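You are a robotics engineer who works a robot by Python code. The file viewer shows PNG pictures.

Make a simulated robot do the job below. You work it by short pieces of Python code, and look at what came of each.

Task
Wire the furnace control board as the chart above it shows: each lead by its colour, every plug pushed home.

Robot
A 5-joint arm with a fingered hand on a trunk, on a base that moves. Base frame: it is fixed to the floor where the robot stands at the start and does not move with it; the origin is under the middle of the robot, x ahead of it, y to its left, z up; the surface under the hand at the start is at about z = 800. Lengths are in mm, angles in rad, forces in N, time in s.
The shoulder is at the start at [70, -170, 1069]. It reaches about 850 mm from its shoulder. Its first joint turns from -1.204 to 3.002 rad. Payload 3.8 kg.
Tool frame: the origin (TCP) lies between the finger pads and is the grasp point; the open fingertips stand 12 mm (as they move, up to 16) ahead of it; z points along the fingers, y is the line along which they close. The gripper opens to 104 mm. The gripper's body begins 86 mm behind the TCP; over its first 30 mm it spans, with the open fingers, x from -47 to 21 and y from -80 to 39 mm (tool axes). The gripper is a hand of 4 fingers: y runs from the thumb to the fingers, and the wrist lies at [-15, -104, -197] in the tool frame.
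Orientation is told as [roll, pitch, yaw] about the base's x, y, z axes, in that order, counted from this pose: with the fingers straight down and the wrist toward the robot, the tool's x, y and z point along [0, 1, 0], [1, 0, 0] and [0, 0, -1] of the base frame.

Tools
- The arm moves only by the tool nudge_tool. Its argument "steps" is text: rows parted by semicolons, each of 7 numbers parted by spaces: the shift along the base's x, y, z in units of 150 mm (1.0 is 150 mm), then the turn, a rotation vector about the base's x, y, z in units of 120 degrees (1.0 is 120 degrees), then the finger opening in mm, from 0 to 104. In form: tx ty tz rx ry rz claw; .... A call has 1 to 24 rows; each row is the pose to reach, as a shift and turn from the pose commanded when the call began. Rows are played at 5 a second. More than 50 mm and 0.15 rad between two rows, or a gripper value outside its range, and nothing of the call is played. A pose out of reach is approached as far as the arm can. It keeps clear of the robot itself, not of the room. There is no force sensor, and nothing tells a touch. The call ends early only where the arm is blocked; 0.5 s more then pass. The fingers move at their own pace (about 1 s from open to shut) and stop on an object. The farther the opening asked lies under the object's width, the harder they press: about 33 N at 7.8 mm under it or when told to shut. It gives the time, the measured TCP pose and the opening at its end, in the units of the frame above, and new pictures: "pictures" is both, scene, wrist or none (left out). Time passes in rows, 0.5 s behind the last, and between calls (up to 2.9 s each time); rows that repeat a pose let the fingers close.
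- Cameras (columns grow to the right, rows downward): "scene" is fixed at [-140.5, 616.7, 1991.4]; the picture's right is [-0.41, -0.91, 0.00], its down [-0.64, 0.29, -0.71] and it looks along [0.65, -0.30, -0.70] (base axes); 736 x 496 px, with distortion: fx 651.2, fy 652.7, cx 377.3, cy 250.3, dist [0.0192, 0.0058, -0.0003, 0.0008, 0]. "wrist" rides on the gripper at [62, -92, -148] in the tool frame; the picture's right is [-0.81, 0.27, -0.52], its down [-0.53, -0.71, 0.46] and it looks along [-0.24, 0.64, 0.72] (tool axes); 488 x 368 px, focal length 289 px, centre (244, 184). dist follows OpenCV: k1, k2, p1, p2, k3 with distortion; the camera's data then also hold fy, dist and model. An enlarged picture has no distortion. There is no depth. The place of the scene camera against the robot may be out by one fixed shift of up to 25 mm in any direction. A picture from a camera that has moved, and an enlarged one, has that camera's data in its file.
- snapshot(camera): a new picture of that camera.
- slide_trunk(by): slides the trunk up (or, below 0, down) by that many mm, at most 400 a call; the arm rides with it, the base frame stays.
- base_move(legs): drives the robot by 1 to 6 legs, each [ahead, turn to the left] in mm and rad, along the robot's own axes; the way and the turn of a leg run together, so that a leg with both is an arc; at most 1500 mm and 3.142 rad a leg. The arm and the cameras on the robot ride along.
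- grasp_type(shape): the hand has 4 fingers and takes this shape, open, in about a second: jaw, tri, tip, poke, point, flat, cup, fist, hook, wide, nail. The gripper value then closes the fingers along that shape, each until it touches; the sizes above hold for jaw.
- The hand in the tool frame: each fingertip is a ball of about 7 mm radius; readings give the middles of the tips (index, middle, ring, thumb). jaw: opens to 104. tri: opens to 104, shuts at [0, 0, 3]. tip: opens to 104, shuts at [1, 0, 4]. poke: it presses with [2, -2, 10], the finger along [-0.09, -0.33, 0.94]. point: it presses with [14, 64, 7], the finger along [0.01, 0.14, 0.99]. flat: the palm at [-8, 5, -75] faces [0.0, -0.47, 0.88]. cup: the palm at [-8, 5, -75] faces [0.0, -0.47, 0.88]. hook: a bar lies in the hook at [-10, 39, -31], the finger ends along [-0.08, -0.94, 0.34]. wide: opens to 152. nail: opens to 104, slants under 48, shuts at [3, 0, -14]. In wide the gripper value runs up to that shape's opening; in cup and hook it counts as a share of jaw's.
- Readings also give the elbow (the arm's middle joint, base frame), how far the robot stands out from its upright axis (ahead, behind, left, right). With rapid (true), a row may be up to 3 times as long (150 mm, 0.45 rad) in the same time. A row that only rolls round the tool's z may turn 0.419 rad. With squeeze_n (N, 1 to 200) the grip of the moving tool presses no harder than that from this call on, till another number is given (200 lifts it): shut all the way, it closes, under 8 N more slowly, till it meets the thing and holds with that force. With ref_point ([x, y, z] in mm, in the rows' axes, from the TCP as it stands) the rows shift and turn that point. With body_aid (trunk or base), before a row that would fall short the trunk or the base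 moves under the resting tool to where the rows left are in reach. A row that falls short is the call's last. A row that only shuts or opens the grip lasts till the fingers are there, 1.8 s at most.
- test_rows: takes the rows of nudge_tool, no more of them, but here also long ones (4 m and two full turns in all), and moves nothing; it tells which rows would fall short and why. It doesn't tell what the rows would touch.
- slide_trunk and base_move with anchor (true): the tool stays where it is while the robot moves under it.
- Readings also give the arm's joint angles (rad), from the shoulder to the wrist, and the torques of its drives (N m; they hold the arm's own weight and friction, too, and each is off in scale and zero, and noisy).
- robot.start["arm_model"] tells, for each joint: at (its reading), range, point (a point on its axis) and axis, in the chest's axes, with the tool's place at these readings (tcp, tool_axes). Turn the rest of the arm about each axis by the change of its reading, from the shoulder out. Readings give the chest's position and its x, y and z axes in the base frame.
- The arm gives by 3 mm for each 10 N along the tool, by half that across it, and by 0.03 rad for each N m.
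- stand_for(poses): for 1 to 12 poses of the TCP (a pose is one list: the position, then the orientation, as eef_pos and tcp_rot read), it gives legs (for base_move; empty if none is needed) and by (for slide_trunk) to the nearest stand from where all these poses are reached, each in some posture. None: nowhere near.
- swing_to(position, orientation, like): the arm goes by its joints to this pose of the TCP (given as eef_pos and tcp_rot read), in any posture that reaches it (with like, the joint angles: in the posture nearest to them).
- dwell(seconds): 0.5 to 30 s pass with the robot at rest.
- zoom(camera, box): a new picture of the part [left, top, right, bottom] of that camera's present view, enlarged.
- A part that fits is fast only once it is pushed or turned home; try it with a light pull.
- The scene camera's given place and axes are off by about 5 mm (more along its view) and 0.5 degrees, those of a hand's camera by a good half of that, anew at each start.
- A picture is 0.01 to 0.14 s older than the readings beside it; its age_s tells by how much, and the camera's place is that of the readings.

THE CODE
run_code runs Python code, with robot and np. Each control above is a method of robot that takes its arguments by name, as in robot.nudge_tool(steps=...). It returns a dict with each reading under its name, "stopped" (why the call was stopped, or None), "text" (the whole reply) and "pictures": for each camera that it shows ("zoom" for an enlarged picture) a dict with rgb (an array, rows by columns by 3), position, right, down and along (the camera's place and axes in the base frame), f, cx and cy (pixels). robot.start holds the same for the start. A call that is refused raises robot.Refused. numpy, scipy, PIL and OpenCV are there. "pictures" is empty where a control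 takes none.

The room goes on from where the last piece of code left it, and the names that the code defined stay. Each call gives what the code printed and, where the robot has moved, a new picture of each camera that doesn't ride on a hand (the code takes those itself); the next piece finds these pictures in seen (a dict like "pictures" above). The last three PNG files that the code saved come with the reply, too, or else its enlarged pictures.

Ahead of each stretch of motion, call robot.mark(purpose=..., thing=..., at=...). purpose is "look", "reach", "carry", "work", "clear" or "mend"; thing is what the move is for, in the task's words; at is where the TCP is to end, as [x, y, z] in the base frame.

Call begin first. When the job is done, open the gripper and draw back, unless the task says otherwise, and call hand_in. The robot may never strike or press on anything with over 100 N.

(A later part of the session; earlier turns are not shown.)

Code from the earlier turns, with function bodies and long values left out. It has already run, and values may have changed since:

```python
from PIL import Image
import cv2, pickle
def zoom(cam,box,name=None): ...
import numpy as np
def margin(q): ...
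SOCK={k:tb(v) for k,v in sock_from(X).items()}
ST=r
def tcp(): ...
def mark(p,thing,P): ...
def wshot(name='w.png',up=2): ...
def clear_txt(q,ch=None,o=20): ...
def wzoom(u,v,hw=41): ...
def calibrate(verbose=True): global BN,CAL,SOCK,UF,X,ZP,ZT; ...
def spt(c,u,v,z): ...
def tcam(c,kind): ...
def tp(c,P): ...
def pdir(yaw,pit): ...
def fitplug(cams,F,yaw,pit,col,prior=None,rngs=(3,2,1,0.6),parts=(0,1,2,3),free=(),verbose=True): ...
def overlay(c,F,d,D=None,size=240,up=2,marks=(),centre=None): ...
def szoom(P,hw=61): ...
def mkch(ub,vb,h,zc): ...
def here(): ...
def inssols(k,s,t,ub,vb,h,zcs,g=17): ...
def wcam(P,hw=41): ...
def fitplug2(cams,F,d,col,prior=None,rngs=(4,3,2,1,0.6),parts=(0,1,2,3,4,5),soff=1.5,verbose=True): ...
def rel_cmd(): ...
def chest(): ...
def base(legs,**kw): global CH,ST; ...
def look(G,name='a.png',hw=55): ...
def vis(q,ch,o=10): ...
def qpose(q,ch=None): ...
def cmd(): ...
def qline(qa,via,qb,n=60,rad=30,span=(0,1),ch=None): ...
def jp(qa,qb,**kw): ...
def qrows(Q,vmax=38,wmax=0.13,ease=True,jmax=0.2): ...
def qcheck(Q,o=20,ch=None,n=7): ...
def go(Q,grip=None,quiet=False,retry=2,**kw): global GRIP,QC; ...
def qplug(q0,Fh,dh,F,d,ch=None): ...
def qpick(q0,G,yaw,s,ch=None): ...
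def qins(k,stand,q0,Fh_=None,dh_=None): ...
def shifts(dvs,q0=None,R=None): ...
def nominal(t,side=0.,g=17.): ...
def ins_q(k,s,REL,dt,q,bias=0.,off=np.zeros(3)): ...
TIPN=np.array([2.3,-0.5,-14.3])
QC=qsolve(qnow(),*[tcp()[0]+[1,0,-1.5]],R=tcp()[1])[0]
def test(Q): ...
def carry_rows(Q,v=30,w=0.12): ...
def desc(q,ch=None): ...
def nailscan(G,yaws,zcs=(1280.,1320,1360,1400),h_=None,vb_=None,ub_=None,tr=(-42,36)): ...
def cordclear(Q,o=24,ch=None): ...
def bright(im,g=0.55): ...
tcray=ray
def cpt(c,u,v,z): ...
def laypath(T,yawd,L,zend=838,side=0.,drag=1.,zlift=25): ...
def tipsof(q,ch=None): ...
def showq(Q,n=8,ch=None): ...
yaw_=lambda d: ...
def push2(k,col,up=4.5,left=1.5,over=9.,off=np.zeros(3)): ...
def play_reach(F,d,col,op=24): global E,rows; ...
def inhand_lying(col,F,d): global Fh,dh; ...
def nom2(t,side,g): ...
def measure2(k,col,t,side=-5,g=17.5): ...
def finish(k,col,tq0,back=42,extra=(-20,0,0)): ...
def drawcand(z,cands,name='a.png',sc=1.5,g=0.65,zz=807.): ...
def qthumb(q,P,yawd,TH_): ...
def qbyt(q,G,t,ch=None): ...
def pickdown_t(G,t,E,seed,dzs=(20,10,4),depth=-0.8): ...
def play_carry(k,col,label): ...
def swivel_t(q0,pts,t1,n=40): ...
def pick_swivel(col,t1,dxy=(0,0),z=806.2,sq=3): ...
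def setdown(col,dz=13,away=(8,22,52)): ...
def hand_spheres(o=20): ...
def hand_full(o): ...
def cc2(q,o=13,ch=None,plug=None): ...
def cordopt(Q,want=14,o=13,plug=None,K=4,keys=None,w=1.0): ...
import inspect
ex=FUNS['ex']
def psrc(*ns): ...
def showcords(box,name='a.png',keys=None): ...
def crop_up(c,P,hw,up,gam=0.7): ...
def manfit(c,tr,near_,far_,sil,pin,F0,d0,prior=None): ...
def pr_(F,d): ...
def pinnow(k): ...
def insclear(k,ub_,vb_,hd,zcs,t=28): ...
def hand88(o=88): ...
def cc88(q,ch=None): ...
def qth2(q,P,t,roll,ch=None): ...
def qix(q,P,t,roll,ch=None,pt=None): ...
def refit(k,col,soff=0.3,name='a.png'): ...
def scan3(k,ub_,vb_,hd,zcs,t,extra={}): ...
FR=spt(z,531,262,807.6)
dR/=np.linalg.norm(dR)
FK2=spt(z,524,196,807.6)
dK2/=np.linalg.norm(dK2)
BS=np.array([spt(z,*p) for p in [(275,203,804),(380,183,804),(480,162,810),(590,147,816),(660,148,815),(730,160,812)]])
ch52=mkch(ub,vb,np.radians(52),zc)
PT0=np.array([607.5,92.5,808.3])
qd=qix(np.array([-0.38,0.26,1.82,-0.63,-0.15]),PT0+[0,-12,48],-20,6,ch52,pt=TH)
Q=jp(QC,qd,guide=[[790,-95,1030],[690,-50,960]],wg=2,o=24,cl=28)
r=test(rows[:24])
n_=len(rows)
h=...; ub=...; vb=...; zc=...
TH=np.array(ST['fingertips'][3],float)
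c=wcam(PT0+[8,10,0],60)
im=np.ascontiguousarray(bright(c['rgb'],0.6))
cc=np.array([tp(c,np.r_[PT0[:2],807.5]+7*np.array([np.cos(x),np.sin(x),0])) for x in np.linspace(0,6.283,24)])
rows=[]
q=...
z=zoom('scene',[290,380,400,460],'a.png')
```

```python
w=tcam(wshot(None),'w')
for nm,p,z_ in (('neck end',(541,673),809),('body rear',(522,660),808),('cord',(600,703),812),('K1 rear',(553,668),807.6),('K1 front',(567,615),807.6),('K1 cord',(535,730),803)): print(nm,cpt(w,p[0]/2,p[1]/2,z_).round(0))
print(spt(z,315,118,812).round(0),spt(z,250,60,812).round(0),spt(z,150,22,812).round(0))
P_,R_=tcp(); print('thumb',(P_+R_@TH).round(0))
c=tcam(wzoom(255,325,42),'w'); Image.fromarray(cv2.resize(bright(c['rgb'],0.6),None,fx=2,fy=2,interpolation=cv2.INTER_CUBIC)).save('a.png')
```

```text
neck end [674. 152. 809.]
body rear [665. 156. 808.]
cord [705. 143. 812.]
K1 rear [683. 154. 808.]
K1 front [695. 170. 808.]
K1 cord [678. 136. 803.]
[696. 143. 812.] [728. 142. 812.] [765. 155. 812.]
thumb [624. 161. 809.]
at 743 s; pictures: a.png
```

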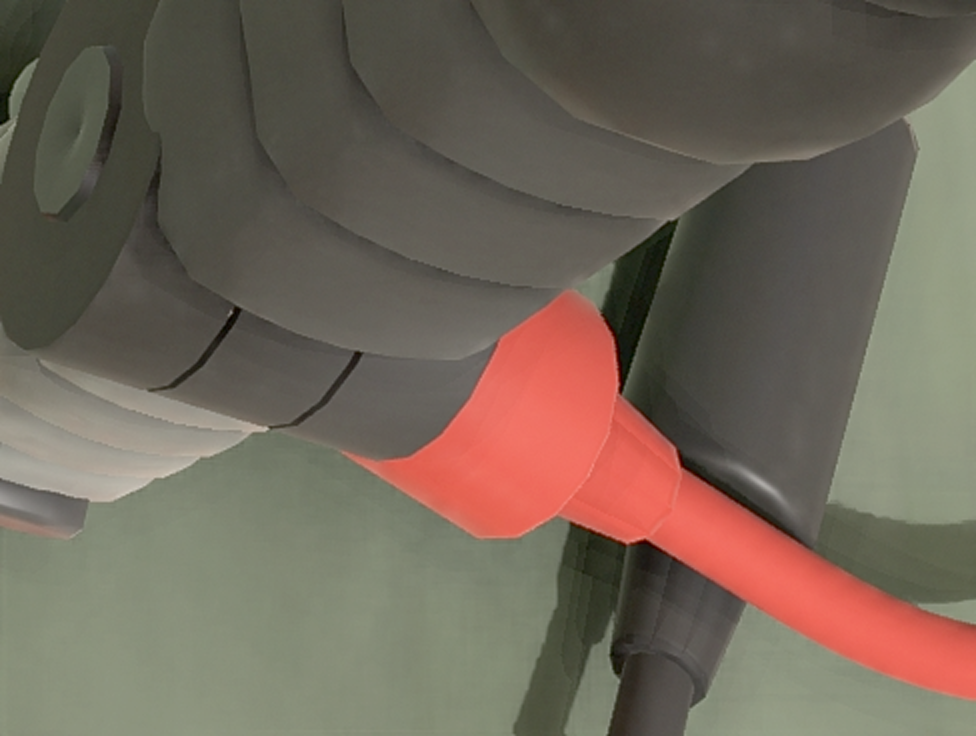

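```python
GG=np.array([648,158,806.]); yw=np.radians(150)
qg,t=qpick(QC,GG,yw,1); qh=shifts([[0,0,30]],qg)[0]; q1=shifts([[-1,-4,9]])[0]; q2=shifts([[0,-10,18]])[0]
rows=[q1,q2]+[q2+(qh-q2)*x for x in (0.3,0.62,0.88,1,1)]; print(t,test(rows),[qpose(q)[0].round(0) for q in rows])
mark('reach','red plug',qpose(qg)[0]); go(rows,[88,88]+[24]*5)
look(GG,hw=60)
```

```text
-17.115142072870718 ([], 'every row is in reach') [array([641., 207., 826.]), array([642., 201., 835.]), array([645., 188., 830.]), array([649., 173., 827.]), array([652., 161., 824.]), array([654., 155., 823.]), array([654., 155., 823.])]
t 745.1 tcp [651.8 155.  819.5] open 26.3 q [-0.25  0.26  1.77 -0.86 -0.08] meas-cmd [-2.  -0.3 -3.5] [1. 4. 0.] dq 0.012
at 745 s; pictures: scene, a.png
```

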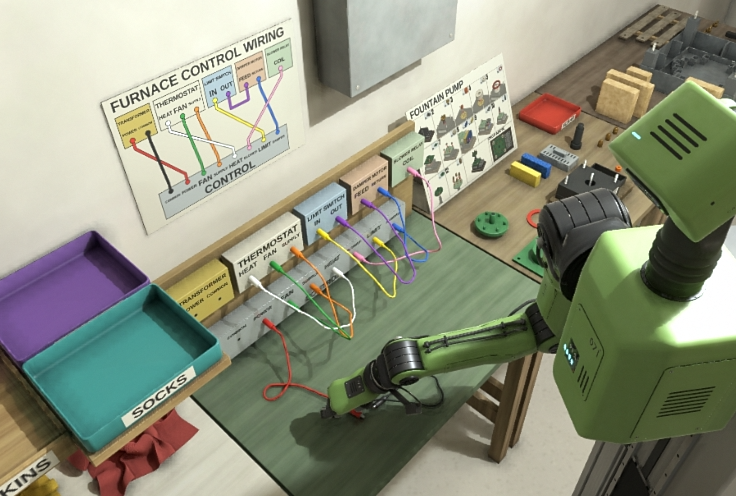

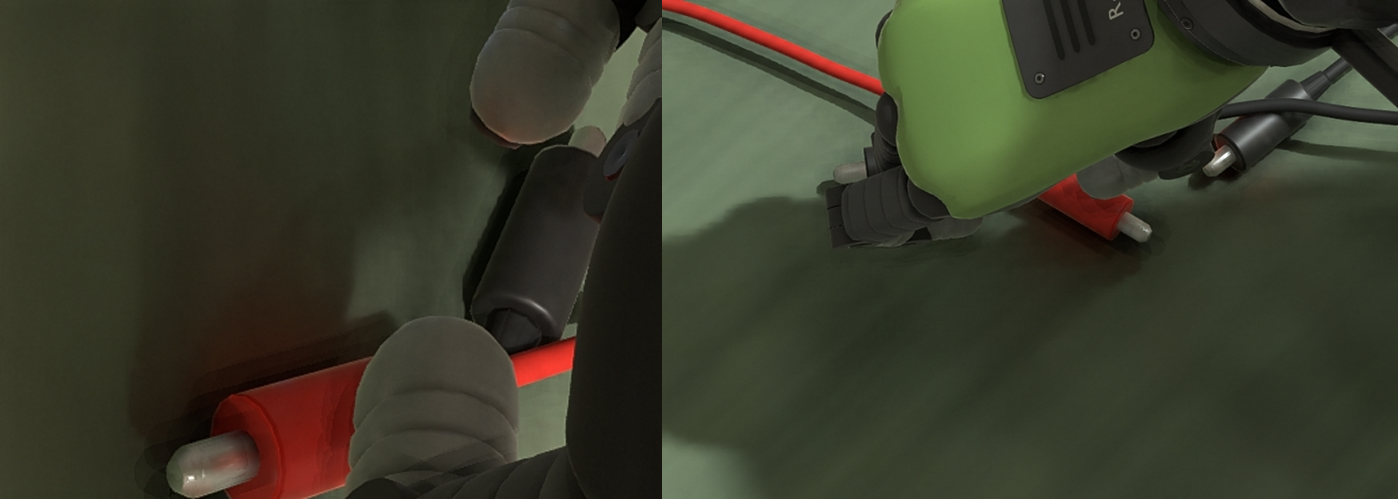

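```python
z=zoom('scene',[335,390,395,430],'a.png'); w=tcam(wshot('b.png',2),'w')
c=wcam(np.array([630,135,807.]),60); Image.fromarray(cv2.resize(bright(c['rgb'],0.6),None,fx=2,fy=2,interpolation=cv2.INTER_CUBIC)).save('c.png')
```

```text
at 745 s; pictures: a.png, b.png, c.png
```

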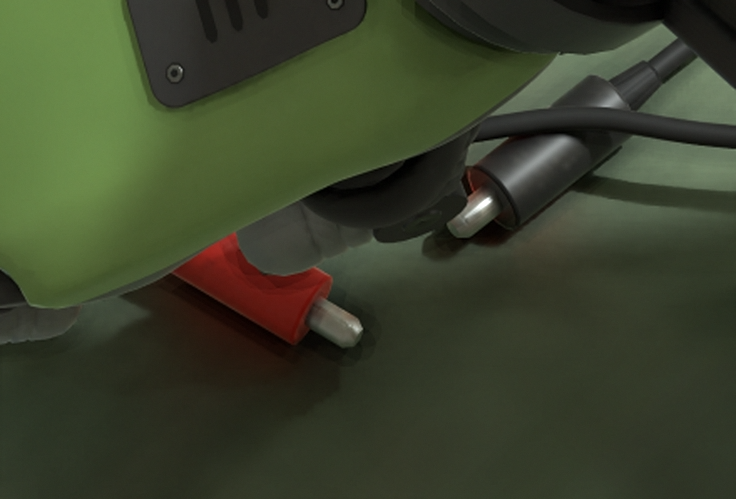

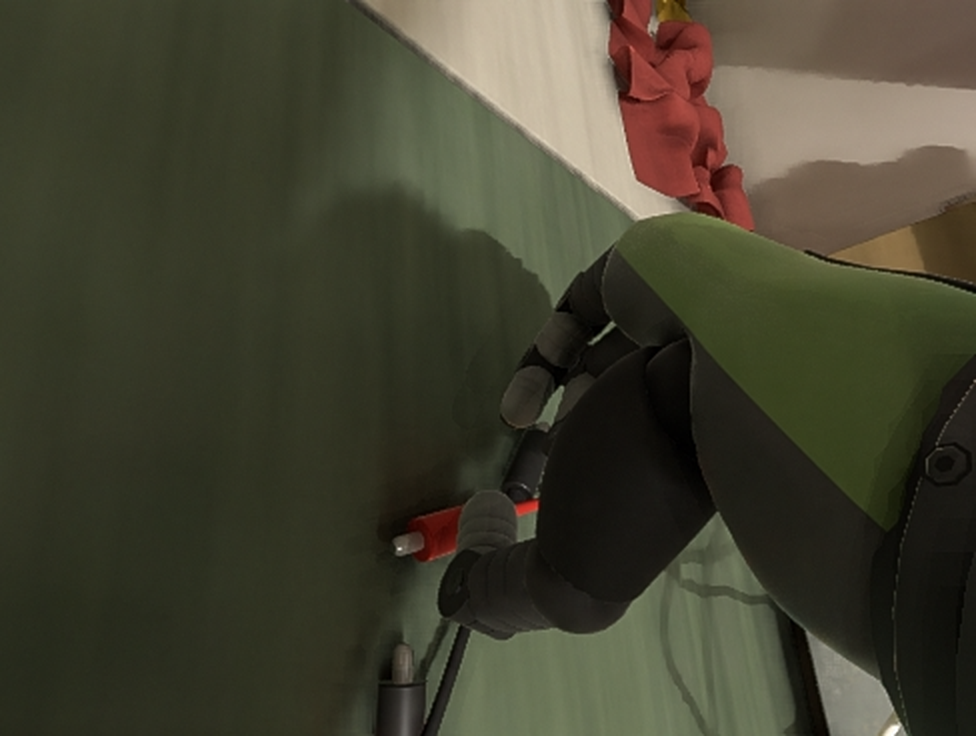

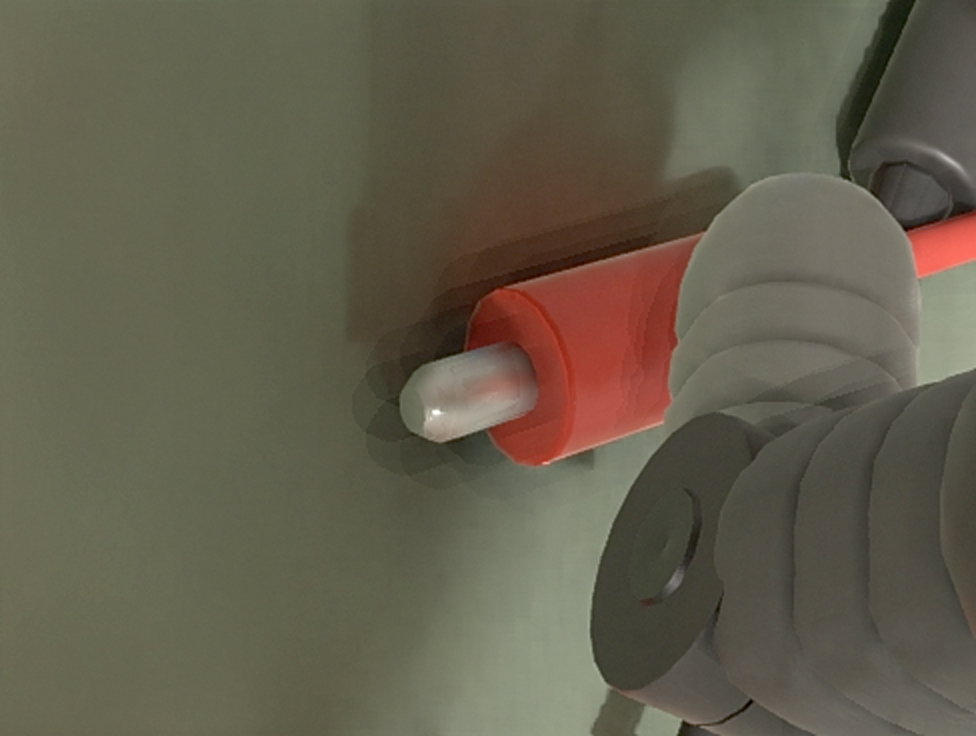

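```python
F0=spt(z,313,308,807.3); d0=F0-spt(z,210,252,808.5); d0/=np.linalg.norm(d0); print(F0,yaw_(d0))
cw=wcam(F0-10*d0,48); cs=szoom(F0-10*d0); cw['parts']=(0,1,2); cs['parts']=(0,1,2)
F,d=fitplug2([cw,cs],F0-[1.5,0,0],d0,'red',lambda F,d:np.array([(F[2]-807.2)/0.4]),rngs=(4,3,2,1,0.6),soff=2.5)
Image.fromarray(np.hstack([overlay(cw,F,d,size=350,centre=F-8*d),overlay(cs,cs.get('F',F),d,size=175,up=4,centre=F-8*d)])).save('a.png')
FR,dR=F.copy(),d.copy(); print('scene F',cs.get('F'))
for nm,p,z_ in (('K2 pin tip',(402,645),807.6),('K2 F',(402,683),807.6),('strand',(462,635),805),('strand',(435,730),814),('K1 rear',(521,490),807.6),('K1 F',(540,437),807.6),('red cord',(535,507),810)): print(nm,cpt(w,p[0]/2,p[1]/2,z_).round(1))
nailscan(FR-17*dR,[168,174,180,186],zcs=(zc,))
```

```text
[634.155 133.788 807.3  ] -166.529361084681
F [633.13 134.33 806.69] yaw,pitch [-167.7   -6. ] scene off [-0.32 -1.15] sd [0.31 0.07 0.37] [0.4 1.2] n [27, 24] rms 0.76
scene F [633.916 133.959 807.515]
K2 pin tip [625.4 106.9 807.6]
K2 F [625.2  97.7 807.6]
strand [651.  106.4 805. ]
strand [630.6  86.3 814. ]
K1 rear [682.6 151.7 807.6]
K1 F [697.5 173.4 807.6]
red cord [686.9 145.4 810. ]
  yaw168: z1380/t-32a/m0.4/[-0.3  0.3  1.7 -0.6 -0.4]
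  yaw174: z1380/t-37a/m0.4/[-0.3  0.3  1.7 -0.5 -0.6]
  yaw180: 
  yaw186:
at 745 s; pictures: a.png
```

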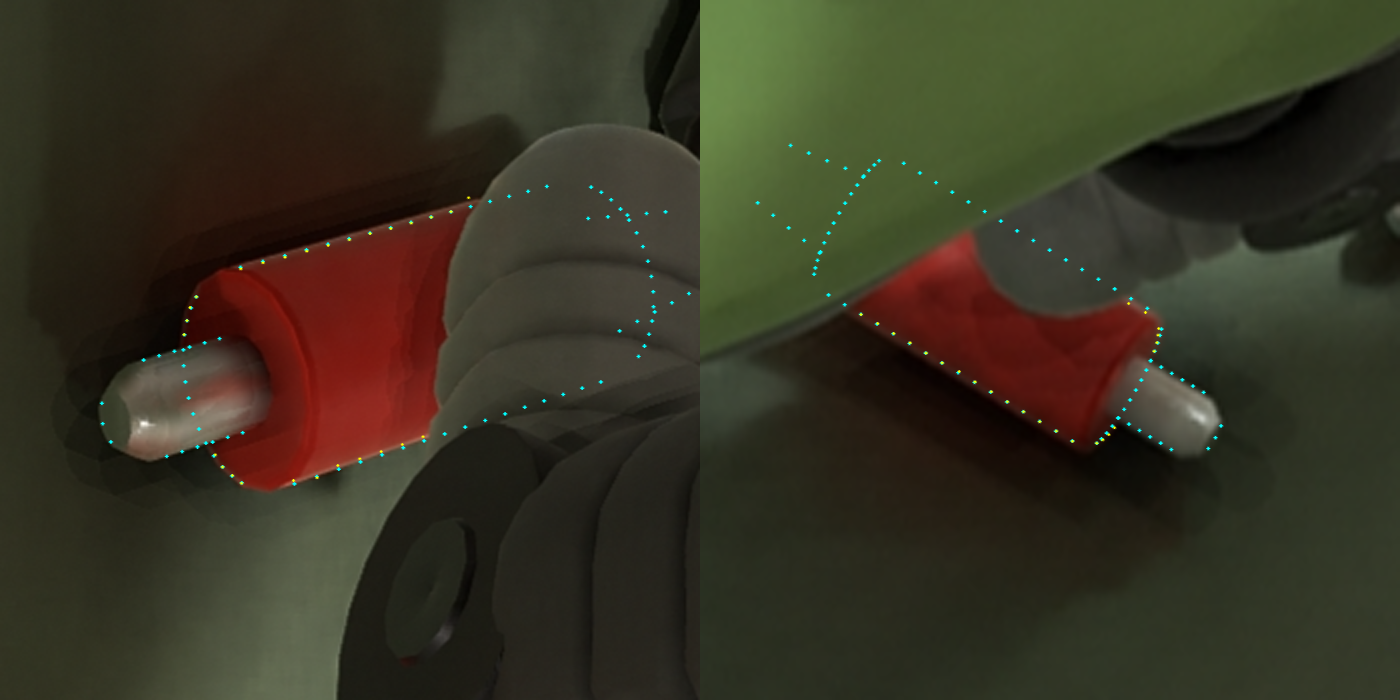

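```python
GG=FR-17*dR; GG[2]=806.2; yw=np.radians(176)
qg,t=qpick(np.array([-0.3,0.3,1.7,-0.5,-0.6]),GG+[0.8,0.5,0],yw,1); print(t,desc(qg),margin(qg),clear_txt(qg,o=24))
qa=shifts([[0,0,22]],qg)[0]
rows=qrows(jp(QC,qa,o=24,cl=10),20,0.12,ease=False)+shifts([[0,0,12],[0,0,5],[0,0,0]],qg); print(len(rows),test(rows))
mark('reach','red plug',qpose(qg)[0]); go(rows,24); look(GG,hw=55,name='b.png')
```

```text
-39.41724096734824 [661. 138. 797.] xaz 176 t -39 ytilt -0 q [-0.34  0.27  1.65 -0.41 -0.61] 0.4453547541982339 {'table': (-1, 0)}
8 ([], 'every row is in reach')
t 747.2 tcp [661.6 138.5 798.7] open 24.4 q [-0.34  0.27  1.65 -0.41 -0.62] meas-cmd [0.3 0.3 2.1] [ 6. -1.  0.] dq 0.003
at 747 s; pictures: scene, b.png
```

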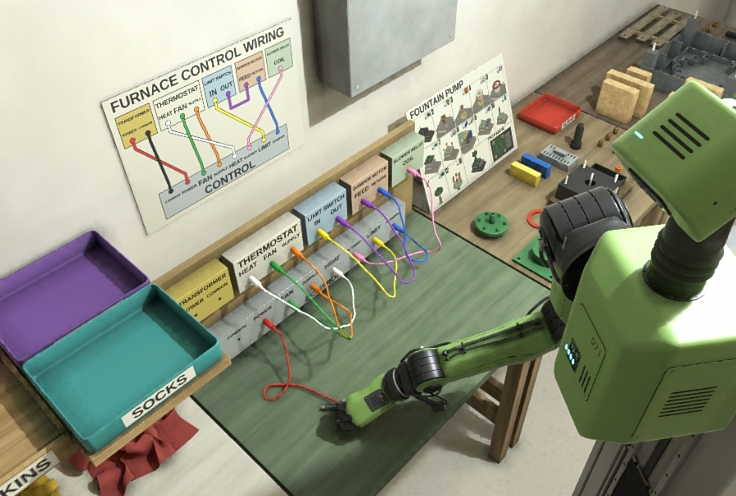

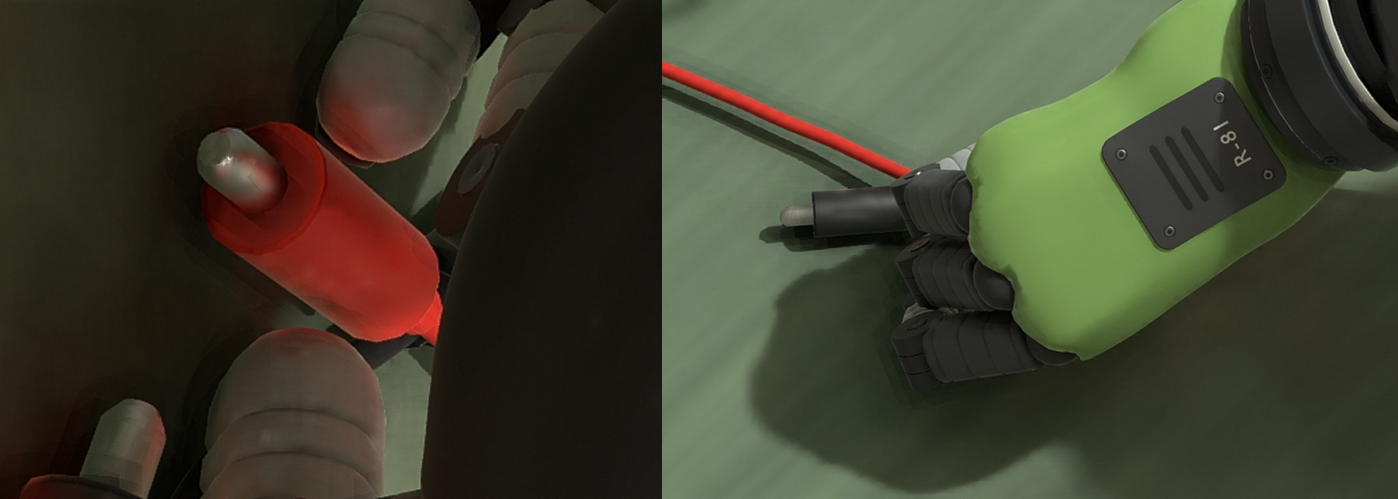

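```python
cw=wcam(GG,52); F0=cpt(cw,258*488/662,185*368/499,807); R0_=cpt(cw,385*488/662,295*368/499,808); d0=(F0-R0_)/np.linalg.norm(F0-R0_); print(F0,yaw_(d0))
F,d,_=fitplug([cw],F0,np.arctan2(d0[1],d0[0]),0,'red',lambda F,d:np.array([(F[2]-807.2)/1.0]),rngs=(4,3,2,1,0.6),parts=(0,1,2))
Image.fromarray(overlay(cw,F,d,size=350,centre=F-12*d)).save('a.png')
P_,R_=tcp(); ft=np.array(ST['fingertips']); print('tips',(P_+R_@ft[0]).round(1),(P_+R_@ft[3]).round(1),'axis at 17',(F-17*d).round(1),'grip',((P_+R_@(ft[0]+ft[3])/2-F)@d).round(1))
```

```text
[631.31  132.407 807.   ] -165.90006064458015
F [631.293 132.685 806.862] yaw,pitch [-166.    -5.1] [] sd [0.65 0.47 0.42] [0.3 0.5] n [47] rms 0.75
tips [652.7 157.1 808.3] [650.  119.7 809.3] axis at 17 [647.7 136.8 808.4] grip -20.9
at 747 s; pictures: a.png
```

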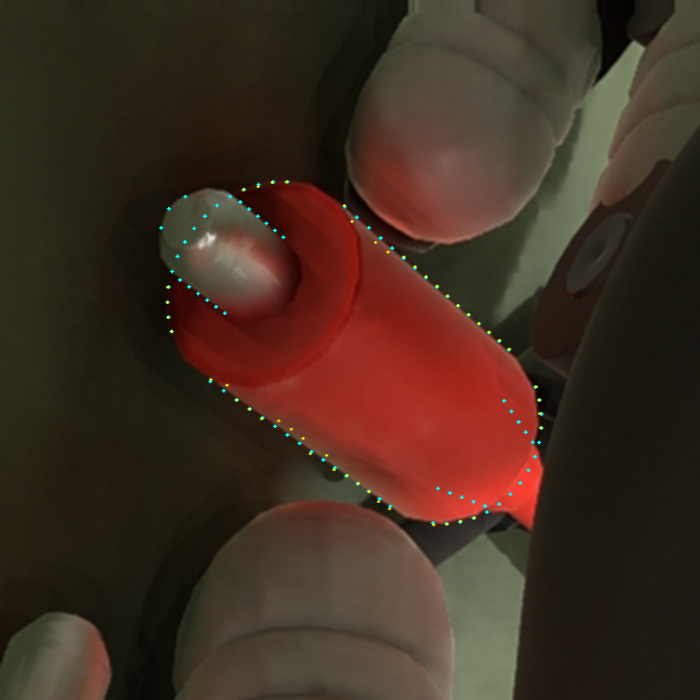

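```python
q1=shifts([[-4.0,-1.2,0]])[0]; go([q1,q1],24,quiet=True); go([QC]*4,0,squeeze_n=5)
def wfit(col,F0,d0,zp=None,name='a.png',parts=(0,1,2)):
    cw=wcam(F0-10*d0,50); P_,R_=tcp(); ft=np.array(ST['fingertips']); mt=P_+R_@((ft[0]+ft[3])/2)
    def pr(F,d):
        a=R_.T@(F+d*((mt-F)@d)-mt); return np.r_[(a[1]-1.5)/1.0,[] if zp is None else [(F[2]-zp)/1.0]]
    F,d,_=fitplug([cw],F0,np.arctan2(d0[1],d0[0]),np.arcsin(d0[2]),col,pr,rngs=(4,3,2,1,0.6),parts=parts)
    Image.fromarray(overlay(cw,F,d,size=350,centre=F-12*d)).save(name); dh_=R_.T@d
    print('t %.1f side %.1f grip %.1f'%(np.degrees(np.arctan2(dh_[2],dh_[0])),np.degrees(np.arcsin(dh_[1])),(mt-F)@d),'axis-tips',(R_.T@(F+d*((mt-F)@d)-mt)).round(1)); return F,d
d0=pdir(np.radians(186),np.radians(-4)); P_,R_=tcp(); F,d=wfit('red',P_+R_@TIPN+17*d0-[0,0,1],d0,807.2)
```

```text
t 749.3 tcp [656.4 138.8 798.4] open 12.1 q [-0.35  0.26  1.66 -0.41 -0.62] meas-cmd [-1.   1.8  1.8] [ 8. -2. -0.] dq 0.005
F [633.767 140.113 805.686] yaw,pitch [-174.1   -5.4] [] sd [0.79 0.6  0.49] [0.6 0.6] n [35] rms 0.87
t -34.0 side -9.7 grip -11.2 axis-tips [1.6 2.1 1.8]
at 749 s; pictures: scene, a.png
```

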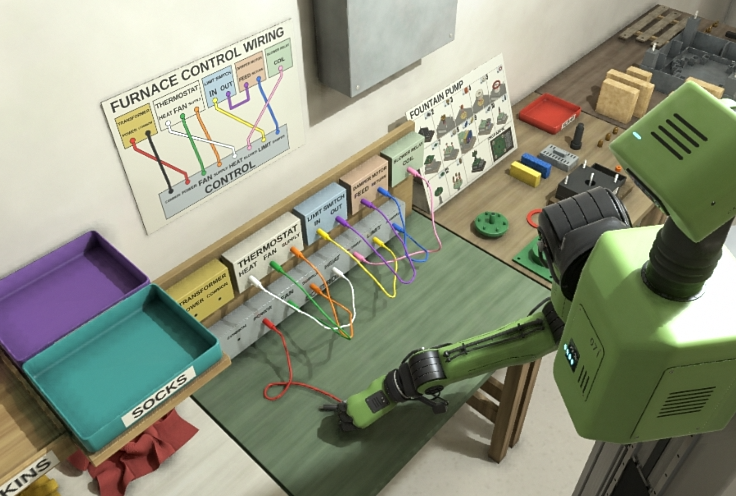

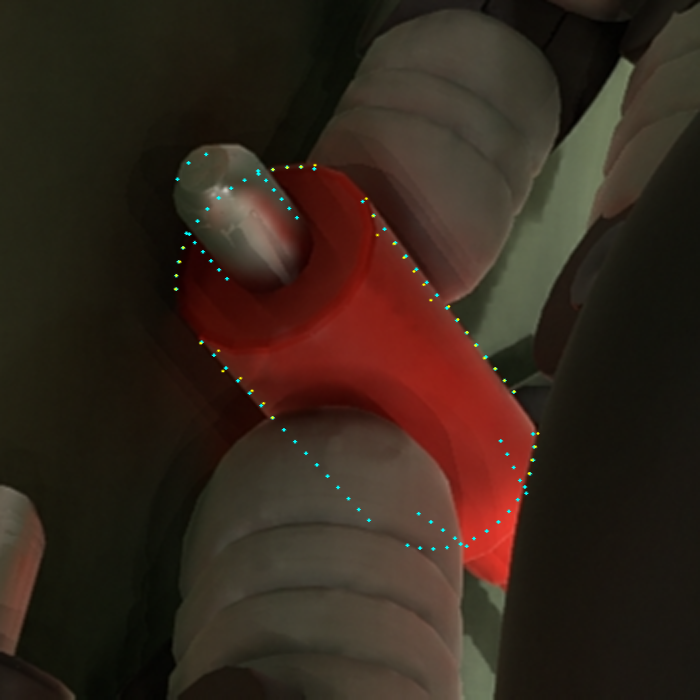

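```python
P0=tipsof(QC); q=QC; r1=[]
for P,t_ in ((P0+[0,1,5],-39),(P0+[-2,10,9],-38),(P0+[-7,30,9],-35),(P0+[-12,50,5],-32),(P0+[-15,60,0],-28)):
    q,y=qbyt(q,P,t_); r1.append(q)
P1=tipsof(q); Q,y1=swivel_t(q,[P1,P1+[-1,3,0],P1+[-4,14,0]],28); r2=qrows(Q,20,0.115); rows=r1+r2; print(len(rows),test(rows[:24]),tipsof(rows[-1]))
Hs=hand_full(13); K1pts=np.array([[682,152,807],[690,163,807],[697,173,807],[702,180,807]])
print([int((np.linalg.norm((qpose(q)[0]+Hs[:,:3]@qpose(q)[1].T)[:,None]-K1pts[None],axis=2)-Hs[:,3:]).min()-6.4) for q in rows])
```

```text
swivel ends at yaw 102.2 margin 0.32 {'white': (167, 9), 'orange': (128, 9), 'green': (120, 9), 'yellow': (256, 9), 'blue': (400, 9), 'pink': (375, 9), 'purple': (284, 9)}
20 ([], 'every row is in reach') [627.476 211.199 806.226]
[20, 24, 30, 39, 44, 46, 50, 47, 44, 41, 38, 34, 30, 27, 24, 21, 18, 15, 12, 11]
at 749 s; pictures: scene
```

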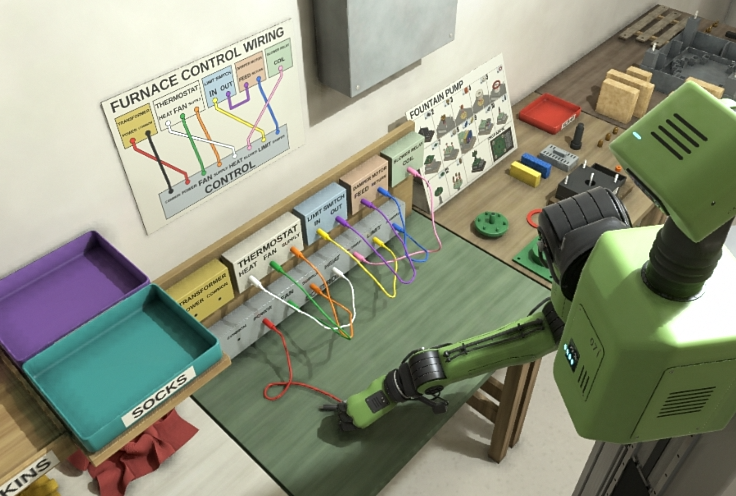

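```python
mark('carry','red plug',qpose(rows[-1])[0]); go(rows,0,squeeze_n=4)
d=pdir(np.radians(y1+8),0); P=tcp()[0]+tcp()[1]@TIPN; t_,s_,g_=inhand_lying('red',np.r_[(P+15*d)[:2],807.6],d)
```

```text
t 753.8 tcp [631.  215.1 798.9] open 7.0 q [-0.22  0.2   1.59 -0.58  0.98] meas-cmd [ 4.1 -0.8  6.4] [ -4. -15.   7.] dq 0.007
F [630.57 224.97 807.77] yaw,pitch [110.5   0.5] scene off [1.34 2.63] sd [0.11 0.06 0.16] [0.4 0.5] n [39, 22] rms 0.81
in tool [12.7  1.8 -3.3]
t,side,grip (np.float64(27.0), np.float64(-7.9), np.float64(-13.8))
at 754 s; pictures: scene, a.png
```

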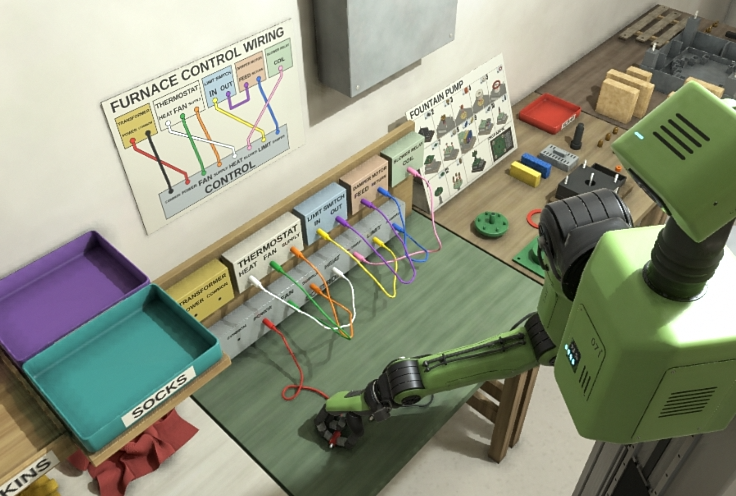

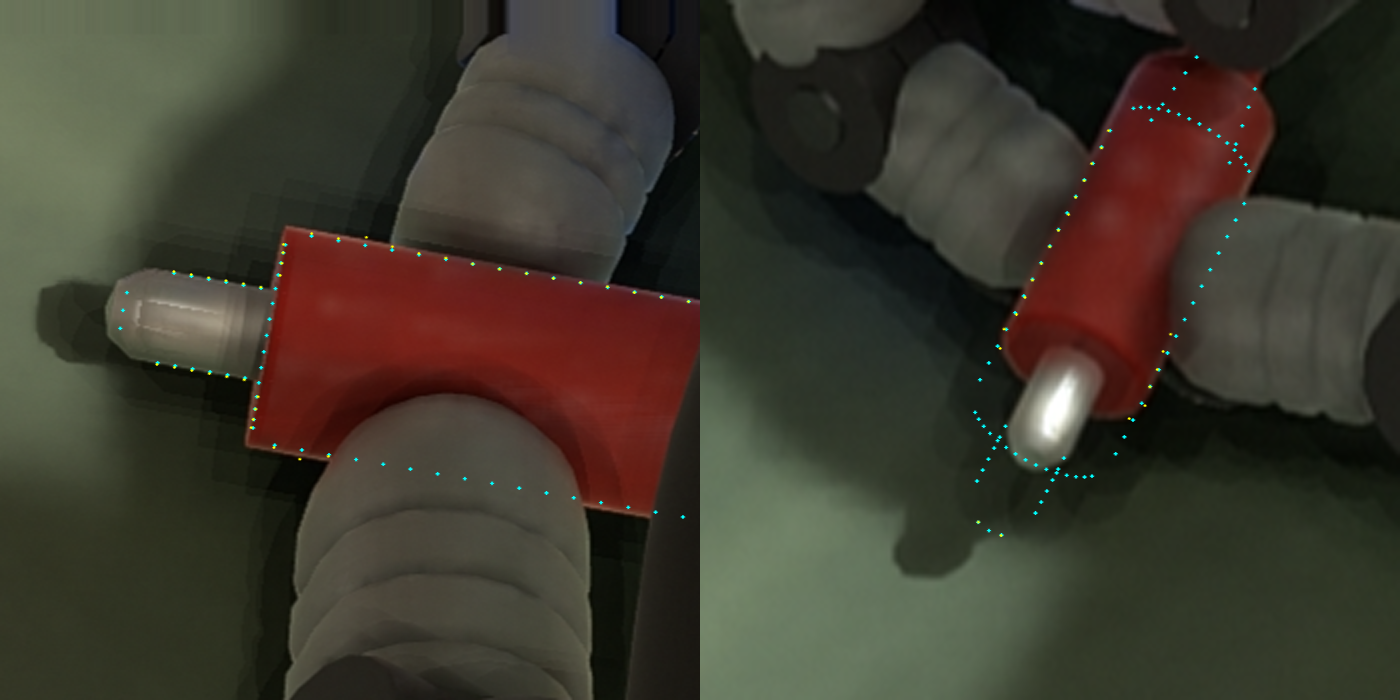

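```python
Fh,dh=nominal(26,-6,14.5)
S=inssols('tPOWER',1,26,ub,vb,h,np.array([zc])); S=S[S[:,2]==0]; qb=qins('tPOWER',24,S[S[:,3].argmax()][4:]); Pb=qpose(qb)[0]
print(desc(qb),clear_txt(qb,o=13),clear_txt(qins('tPOWER',0,qb),o=13),vis(qb,chest()))
q1=shifts([[0,0,22]])[0]; q2=shifts([-BN*18],qb)[0]
Q=np.vstack([qline(QC,[],q1,n=6),jp(q1,q2,guide=[[650,215,900],[720,235,975],[820,270,1008]],wg=3,o=13,cl=35),qline(q2,[],qb,n=8)]); qcheck(Q,o=13); cc_=cordclear(Q[::2],13); print(cc_)
showq(Q); print([clear_txt(q,o=13).get('shelf') for q in Q[::12]])
rows=carry_rows(Q,30); r=test([QC]+rows[:23]); print(len(rows),r)
```

```text
[ 899.  288. 1004.] xaz -21 t 17 ytilt -38 q [ 0.8   0.32  0.96 -1.6   2.63] {'dev': (31, 1), 'back': (73, 1), 'shelf': (14, 11)} {'strip': (77, 2), 'dev': (7, 1), 'back': (49, 1), 'wall': (57, 12), 'shelf': (15, 11)} [-3, 6, 5]
margins [0.91 0.36 0.54 0.28 0.35] clear {'table': (-1, 0), 'dev': (31, 1), 'back': (73, 1), 'shelf': (14, 11)} path [(626, 215, 792), (641, 216, 862), (672, 222, 919), (718, 235, 963), (774, 254, 991), (835, 274, 1003), (898, 288, 1004)]
{'white': (72, 86), 'orange': (120, 10), 'green': (110, 13), 'yellow': (241, 51), 'blue': (383, 45), 'pink': (362, 19), 'purple': (276, 36)}
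   [627. 211. 806.] xaz 102 t 28 ytilt -0 q [-0.22  0.19  1.58 -0.58  0.98]
   [640. 210. 867.] xaz 89 t 31 ytilt -6 q [-0.23  0.24  1.81 -0.86  1.23]
   [663. 213. 917.] xaz 69 t 34 ytilt -13 q [-0.17  0.29  1.94 -1.13  1.53]
   [698. 221. 960.] xaz 49 t 33 ytilt -20 q [-0.03  0.31  1.97 -1.39  1.8 ]
   [740. 235. 989.] xaz 29 t 31 ytilt -26 q [ 0.14  0.32  1.89 -1.58  2.03]
   [ 789.  251. 1008.] xaz 9 t 26 ytilt -32 q [ 0.35  0.32  1.69 -1.7   2.26]
   [ 841.  269. 1016.] xaz -9 t 20 ytilt -36 q [ 0.58  0.31  1.36 -1.72  2.49]
   [ 895.  280. 1016.] xaz -21 t 17 ytilt -38 q [ 0.8   0.32  0.96 -1.6   2.63]
[None, None, None, None, None, None, None, None, None, None, (73, 12), (61, 11), (42, 11), (25, 11), (14, 11)]
21 ([], 'every row is in reach')
at 757 s; pictures: scene
```

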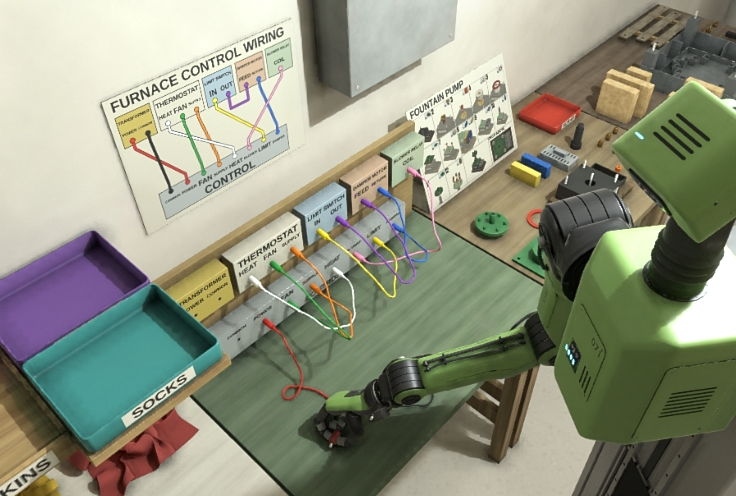

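```python
z=zoom('scene',[120,255,280,400],'a.png')
for hd in (52.3,50,48):
    ch=mkch(ub,vb,np.radians(hd),zc); q=qplug(qb,Fh,dh,SOCK['tPOWER'],BN,ch) if 'ch' in inspect.signature(qplug).parameters else None
    P,R=qpose(q,ch); print(hd,desc(q,ch),'wrist',(P+R@[-15,-104,-197]).round(0),'cam',(P+R@[65,-99,-156]).round(0),clear_txt(q,ch,13),margin(q).round(2))
```

```text
52.3 [ 923.  288. 1004.] xaz -21 t 16 ytilt -39 q [ 0.89  0.34  0.79 -1.5   2.6 ] wrist [ 834.  269. 1208.] cam [ 923.  260. 1198.] {'strip': (77, 2), 'dev': (7, 1), 'back': (49, 1), 'wall': (57, 12), 'shelf': (15, 11)} 0.41
50 [ 923.  289. 1004.] xaz -22 t 16 ytilt -41 q [ 0.91  0.3   0.76 -1.47  2.59] wrist [ 834.  263. 1208.] cam [ 923.  253. 1197.] {'strip': (76, 2), 'dev': (7, 1), 'back': (49, 1), 'wall': (57, 12), 'shelf': (22, 11)} 0.39
48 [ 923.  289. 1005.] xaz -22 t 15 ytilt -42 q [ 0.93  0.26  0.74 -1.44  2.58] wrist [ 834.  257. 1207.] cam [ 923.  248. 1196.] {'strip': (75, 2), 'dev': (7, 1), 'back': (49, 1), 'wall': (57, 12), 'shelf': (28, 11)} 0.36
at 760 s; pictures: a.png
```

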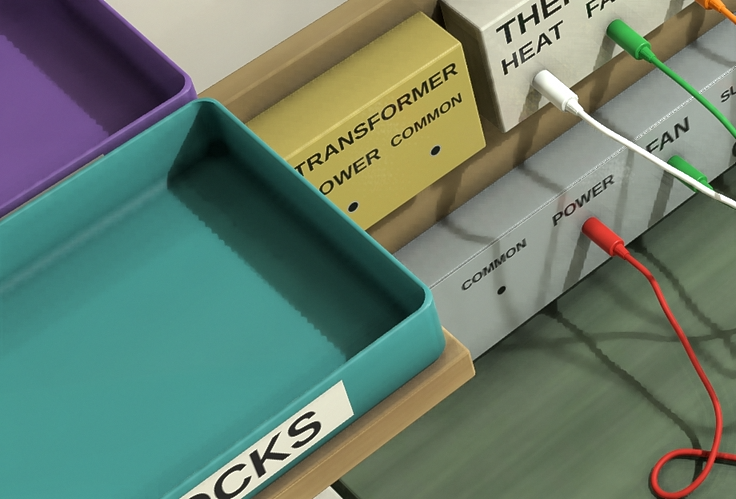

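```python
cz=tcam(z,'s')
for nm,p in (('rim back',(218,101)),('rim front',(433,296)),('foot front',(443,345)),('shelf top corner',(471,352)),('shelf bottom corner',(475,376))):
    print(nm,[cpt(cz,*p,z_).round(0) for z_ in (1130,1170,1215)])
o,r1_=tcray(cz,218,101); _,r2_=tcray(cz,433,296); n_=np.cross(r1_,r2_); n_/=np.linalg.norm(n_); n_*=-np.sign(n_[1])
q=qins('tPOWER',0,qb); P,R=qpose(q); H=hand_full(13); pts=P+H[:,:3]@R.T; dd=(pts-o)@n_-H[:,3]
print(n_,[(i,int(dd[i]),pts[i].round(0)) for i in np.argsort(dd)[:6]])
```

```text
rim back [array([ 948.,  330., 1130.]), array([ 910.,  344., 1170.]), array([ 866.,  359., 1215.])]
rim front [array([ 762.,  331., 1130.]), array([ 732.,  344., 1170.]), array([ 698.,  360., 1215.])]
foot front [array([ 735.,  345., 1130.]), array([ 706.,  358., 1170.]), array([ 673.,  373., 1215.])]
shelf top corner [array([ 722.,  338., 1130.]), array([ 693.,  352., 1170.]), array([ 661.,  367., 1215.])]
shelf bottom corner [array([ 709.,  346., 1130.]), array([ 681.,  359., 1170.]), array([ 650.,  374., 1215.])]
[-0.003 -0.946  0.325] [(np.int64(15), -18, array([ 922.,  310., 1041.])), (np.int64(4), -12, array([ 916.,  304., 1047.])), (np.int64(1), -5, array([ 920.,  291., 1023.])), (np.int64(13), 3, array([ 906.,  291., 1065.])), (np.int64(0), 9, array([ 917.,  270., 1006.])), (np.int64(8), 13, array([ 899.,  270., 1026.]))]
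at 760 s; pictures: none, as the robot has not moved
```

```python
mark('carry','red plug to TRANSFORMER POWER',Pb); go([QC]+rows,0,squeeze_n=13); measure2('tPOWER','red',26,side=-6,g=14.5)
```

```text
t 765.5 tcp [ 898.3  288.2 1001.9] open 6.3 q [ 0.8   0.32  0.96 -1.59  2.62] meas-cmd [-0.3 -0.  -2.2] [-0.  1.  3.] dq 0.004
tPOWER off mm [ 0.92 -1.05] score 0.62 dist 173
tCOMMON off mm [ 0.94 -0.83] score 0.62 dist 175
pose fix [0.59 1.1  0.4 ] [-0.3 -0.1  0.8] rms 0.43 ['tPOWER', 'tCOMMON']
F [ 908.77  280.19 1015.27] yaw,pitch [0.5 2.6] scene off [-0.35 -0.11] sd [0.06 0.05 0.43] [0.1 0.8] n [43, 25] rms 0.68
in hand [ 15.57  -1.93 -10.06] t 23.8 side -7.6 grip at -13.6 axis-tips [ 0.7  0.8 -1.2]
pin tip - socket [-15.95  -2.77   0.99]  front face - socket [-24.84  -2.84   0.58]
at 766 s; pictures: scene, s.png, a.png
```

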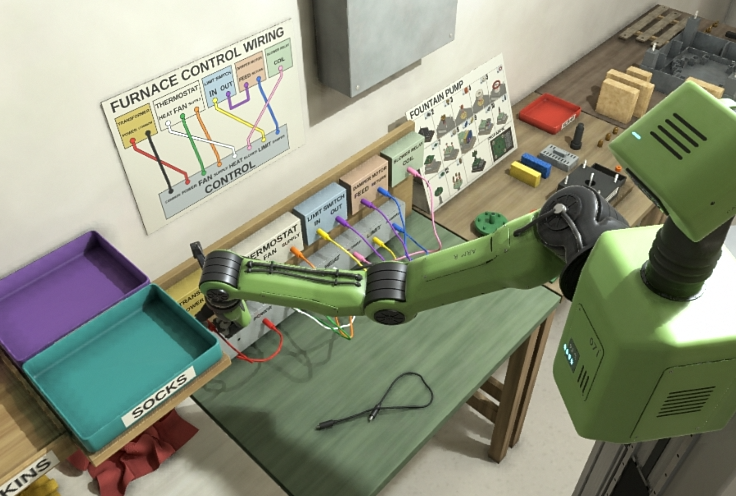

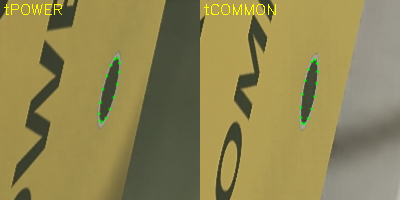

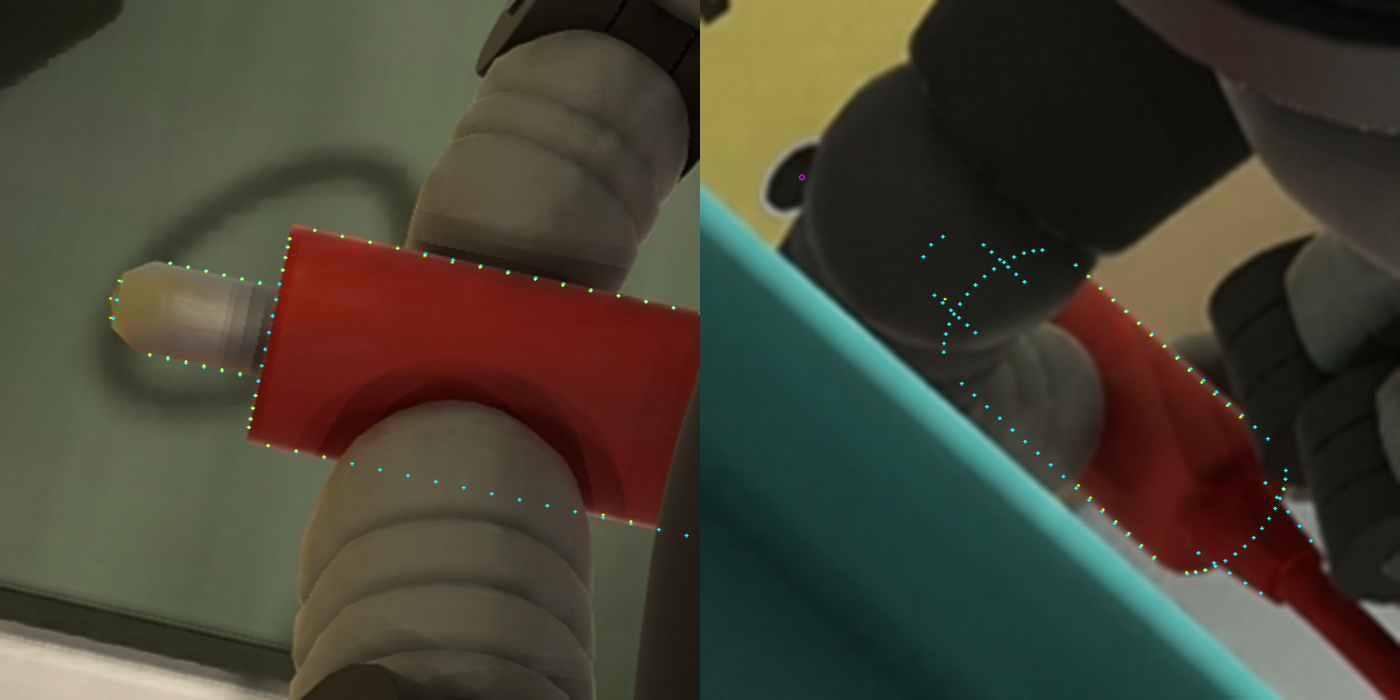

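```python
REL=rel_cmd(); Rc_=cmd()[1]; ft=np.array(ST['fingertips']); print(ft)
for dl in (0,2.5,5):
    DT=ex(Rc_[:,2]*np.radians(-dl))@BN; q=ins_q('tPOWER',0,REL,DT,QC); P,R=qpose(q); H=hand_full(6.3); pts=P+H[:,:3]@R.T; dd=(SOCK['tPOWER']-pts)@BN-H[:,3]; m_=pts[:,2]<1110
    print(dl,DT.round(3),desc(q),[(int(i),round(dd[i],1)) for i in np.argsort(dd+100*~m_)[:5]],clear_txt(q,o=13).get('shelf'))
```

```text
[[  3.9   9.7 -13.2]
 [ -9.1  -2.8 -58.4]
 [-24.1  -3.8 -65.2]
 [  1.2 -11.5 -15.4]]
0 [1.    0.005 0.   ] [ 923.  291. 1004.] xaz -21 t 14 ytilt -38 q [ 0.96  0.33  0.67 -1.49  2.58] [(15, np.float64(1.8)), (4, np.float64(5.3)), (1, np.float64(5.5)), (0, np.float64(8.2)), (14, np.float64(9.4))] (10, 11)
2.5 [0.999 0.038 0.023] [ 923.  291. 1004.] xaz -19 t 15 ytilt -38 q [ 0.93  0.34  0.72 -1.49  2.56] [(15, np.float64(3.2)), (1, np.float64(5.9)), (4, np.float64(6.7)), (0, np.float64(7.8)), (14, np.float64(8.2))] (12, 11)
5 [0.997 0.07  0.045] [ 923.  291. 1004.] xaz -17 t 17 ytilt -38 q [ 0.9   0.34  0.77 -1.49  2.53] [(15, np.float64(4.6)), (1, np.float64(6.2)), (14, np.float64(7.0)), (0, np.float64(7.4)), (4, np.float64(8.1))] (15, 11)
at 766 s; pictures: none, as the robot has not moved
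```

```python
k='tPOWER'; DT=ex(Rc_[:,2]*np.radians(-3))@BN; q=QC; rows=[]
for s_ in (21,17,13.5,11,8.8,6.5,4.6): q=ins_q(k,s_,REL,DT,q); rows.append(q)
print(test(rows),margin(np.array(rows)).min())
mark('work','push red plug home in TRANSFORMER POWER',qpose(rows[-1])[0]+BN*4.6)
go(rows,0,squeeze_n=14); TQ0=ST['joint torques'][5]; print(TQ0); look(SOCK[k]-BN*8,hw=45,name='c.png')
if TQ0<1.25: print(push2(k,'red',up=3.2,left=2.5,over=8.5))
```

```text
([], 'every row is in reach') 0.3961445854374489
t 767.8 tcp [ 917.5  289.4 1001.4] open 7.0 q [ 0.89  0.33  0.78 -1.52  2.56] meas-cmd [-1.  -1.3 -2.3] [-1.  3.  1.] dq 0.008
0.63
t 769.5 tcp [ 926.3  291.9 1003.4] open 5.0 q [ 0.96  0.34  0.65 -1.44  2.55] meas-cmd [-5.2 -2.  -3.9] [-5.  7. -6.] dq 0.012
torque 2.87
tPOWER front face - socket [-0.85 -0.05 -0.01] n 28
-0.8498830235984772
at 769 s; pictures: scene, c.png, b.png, a.png
```

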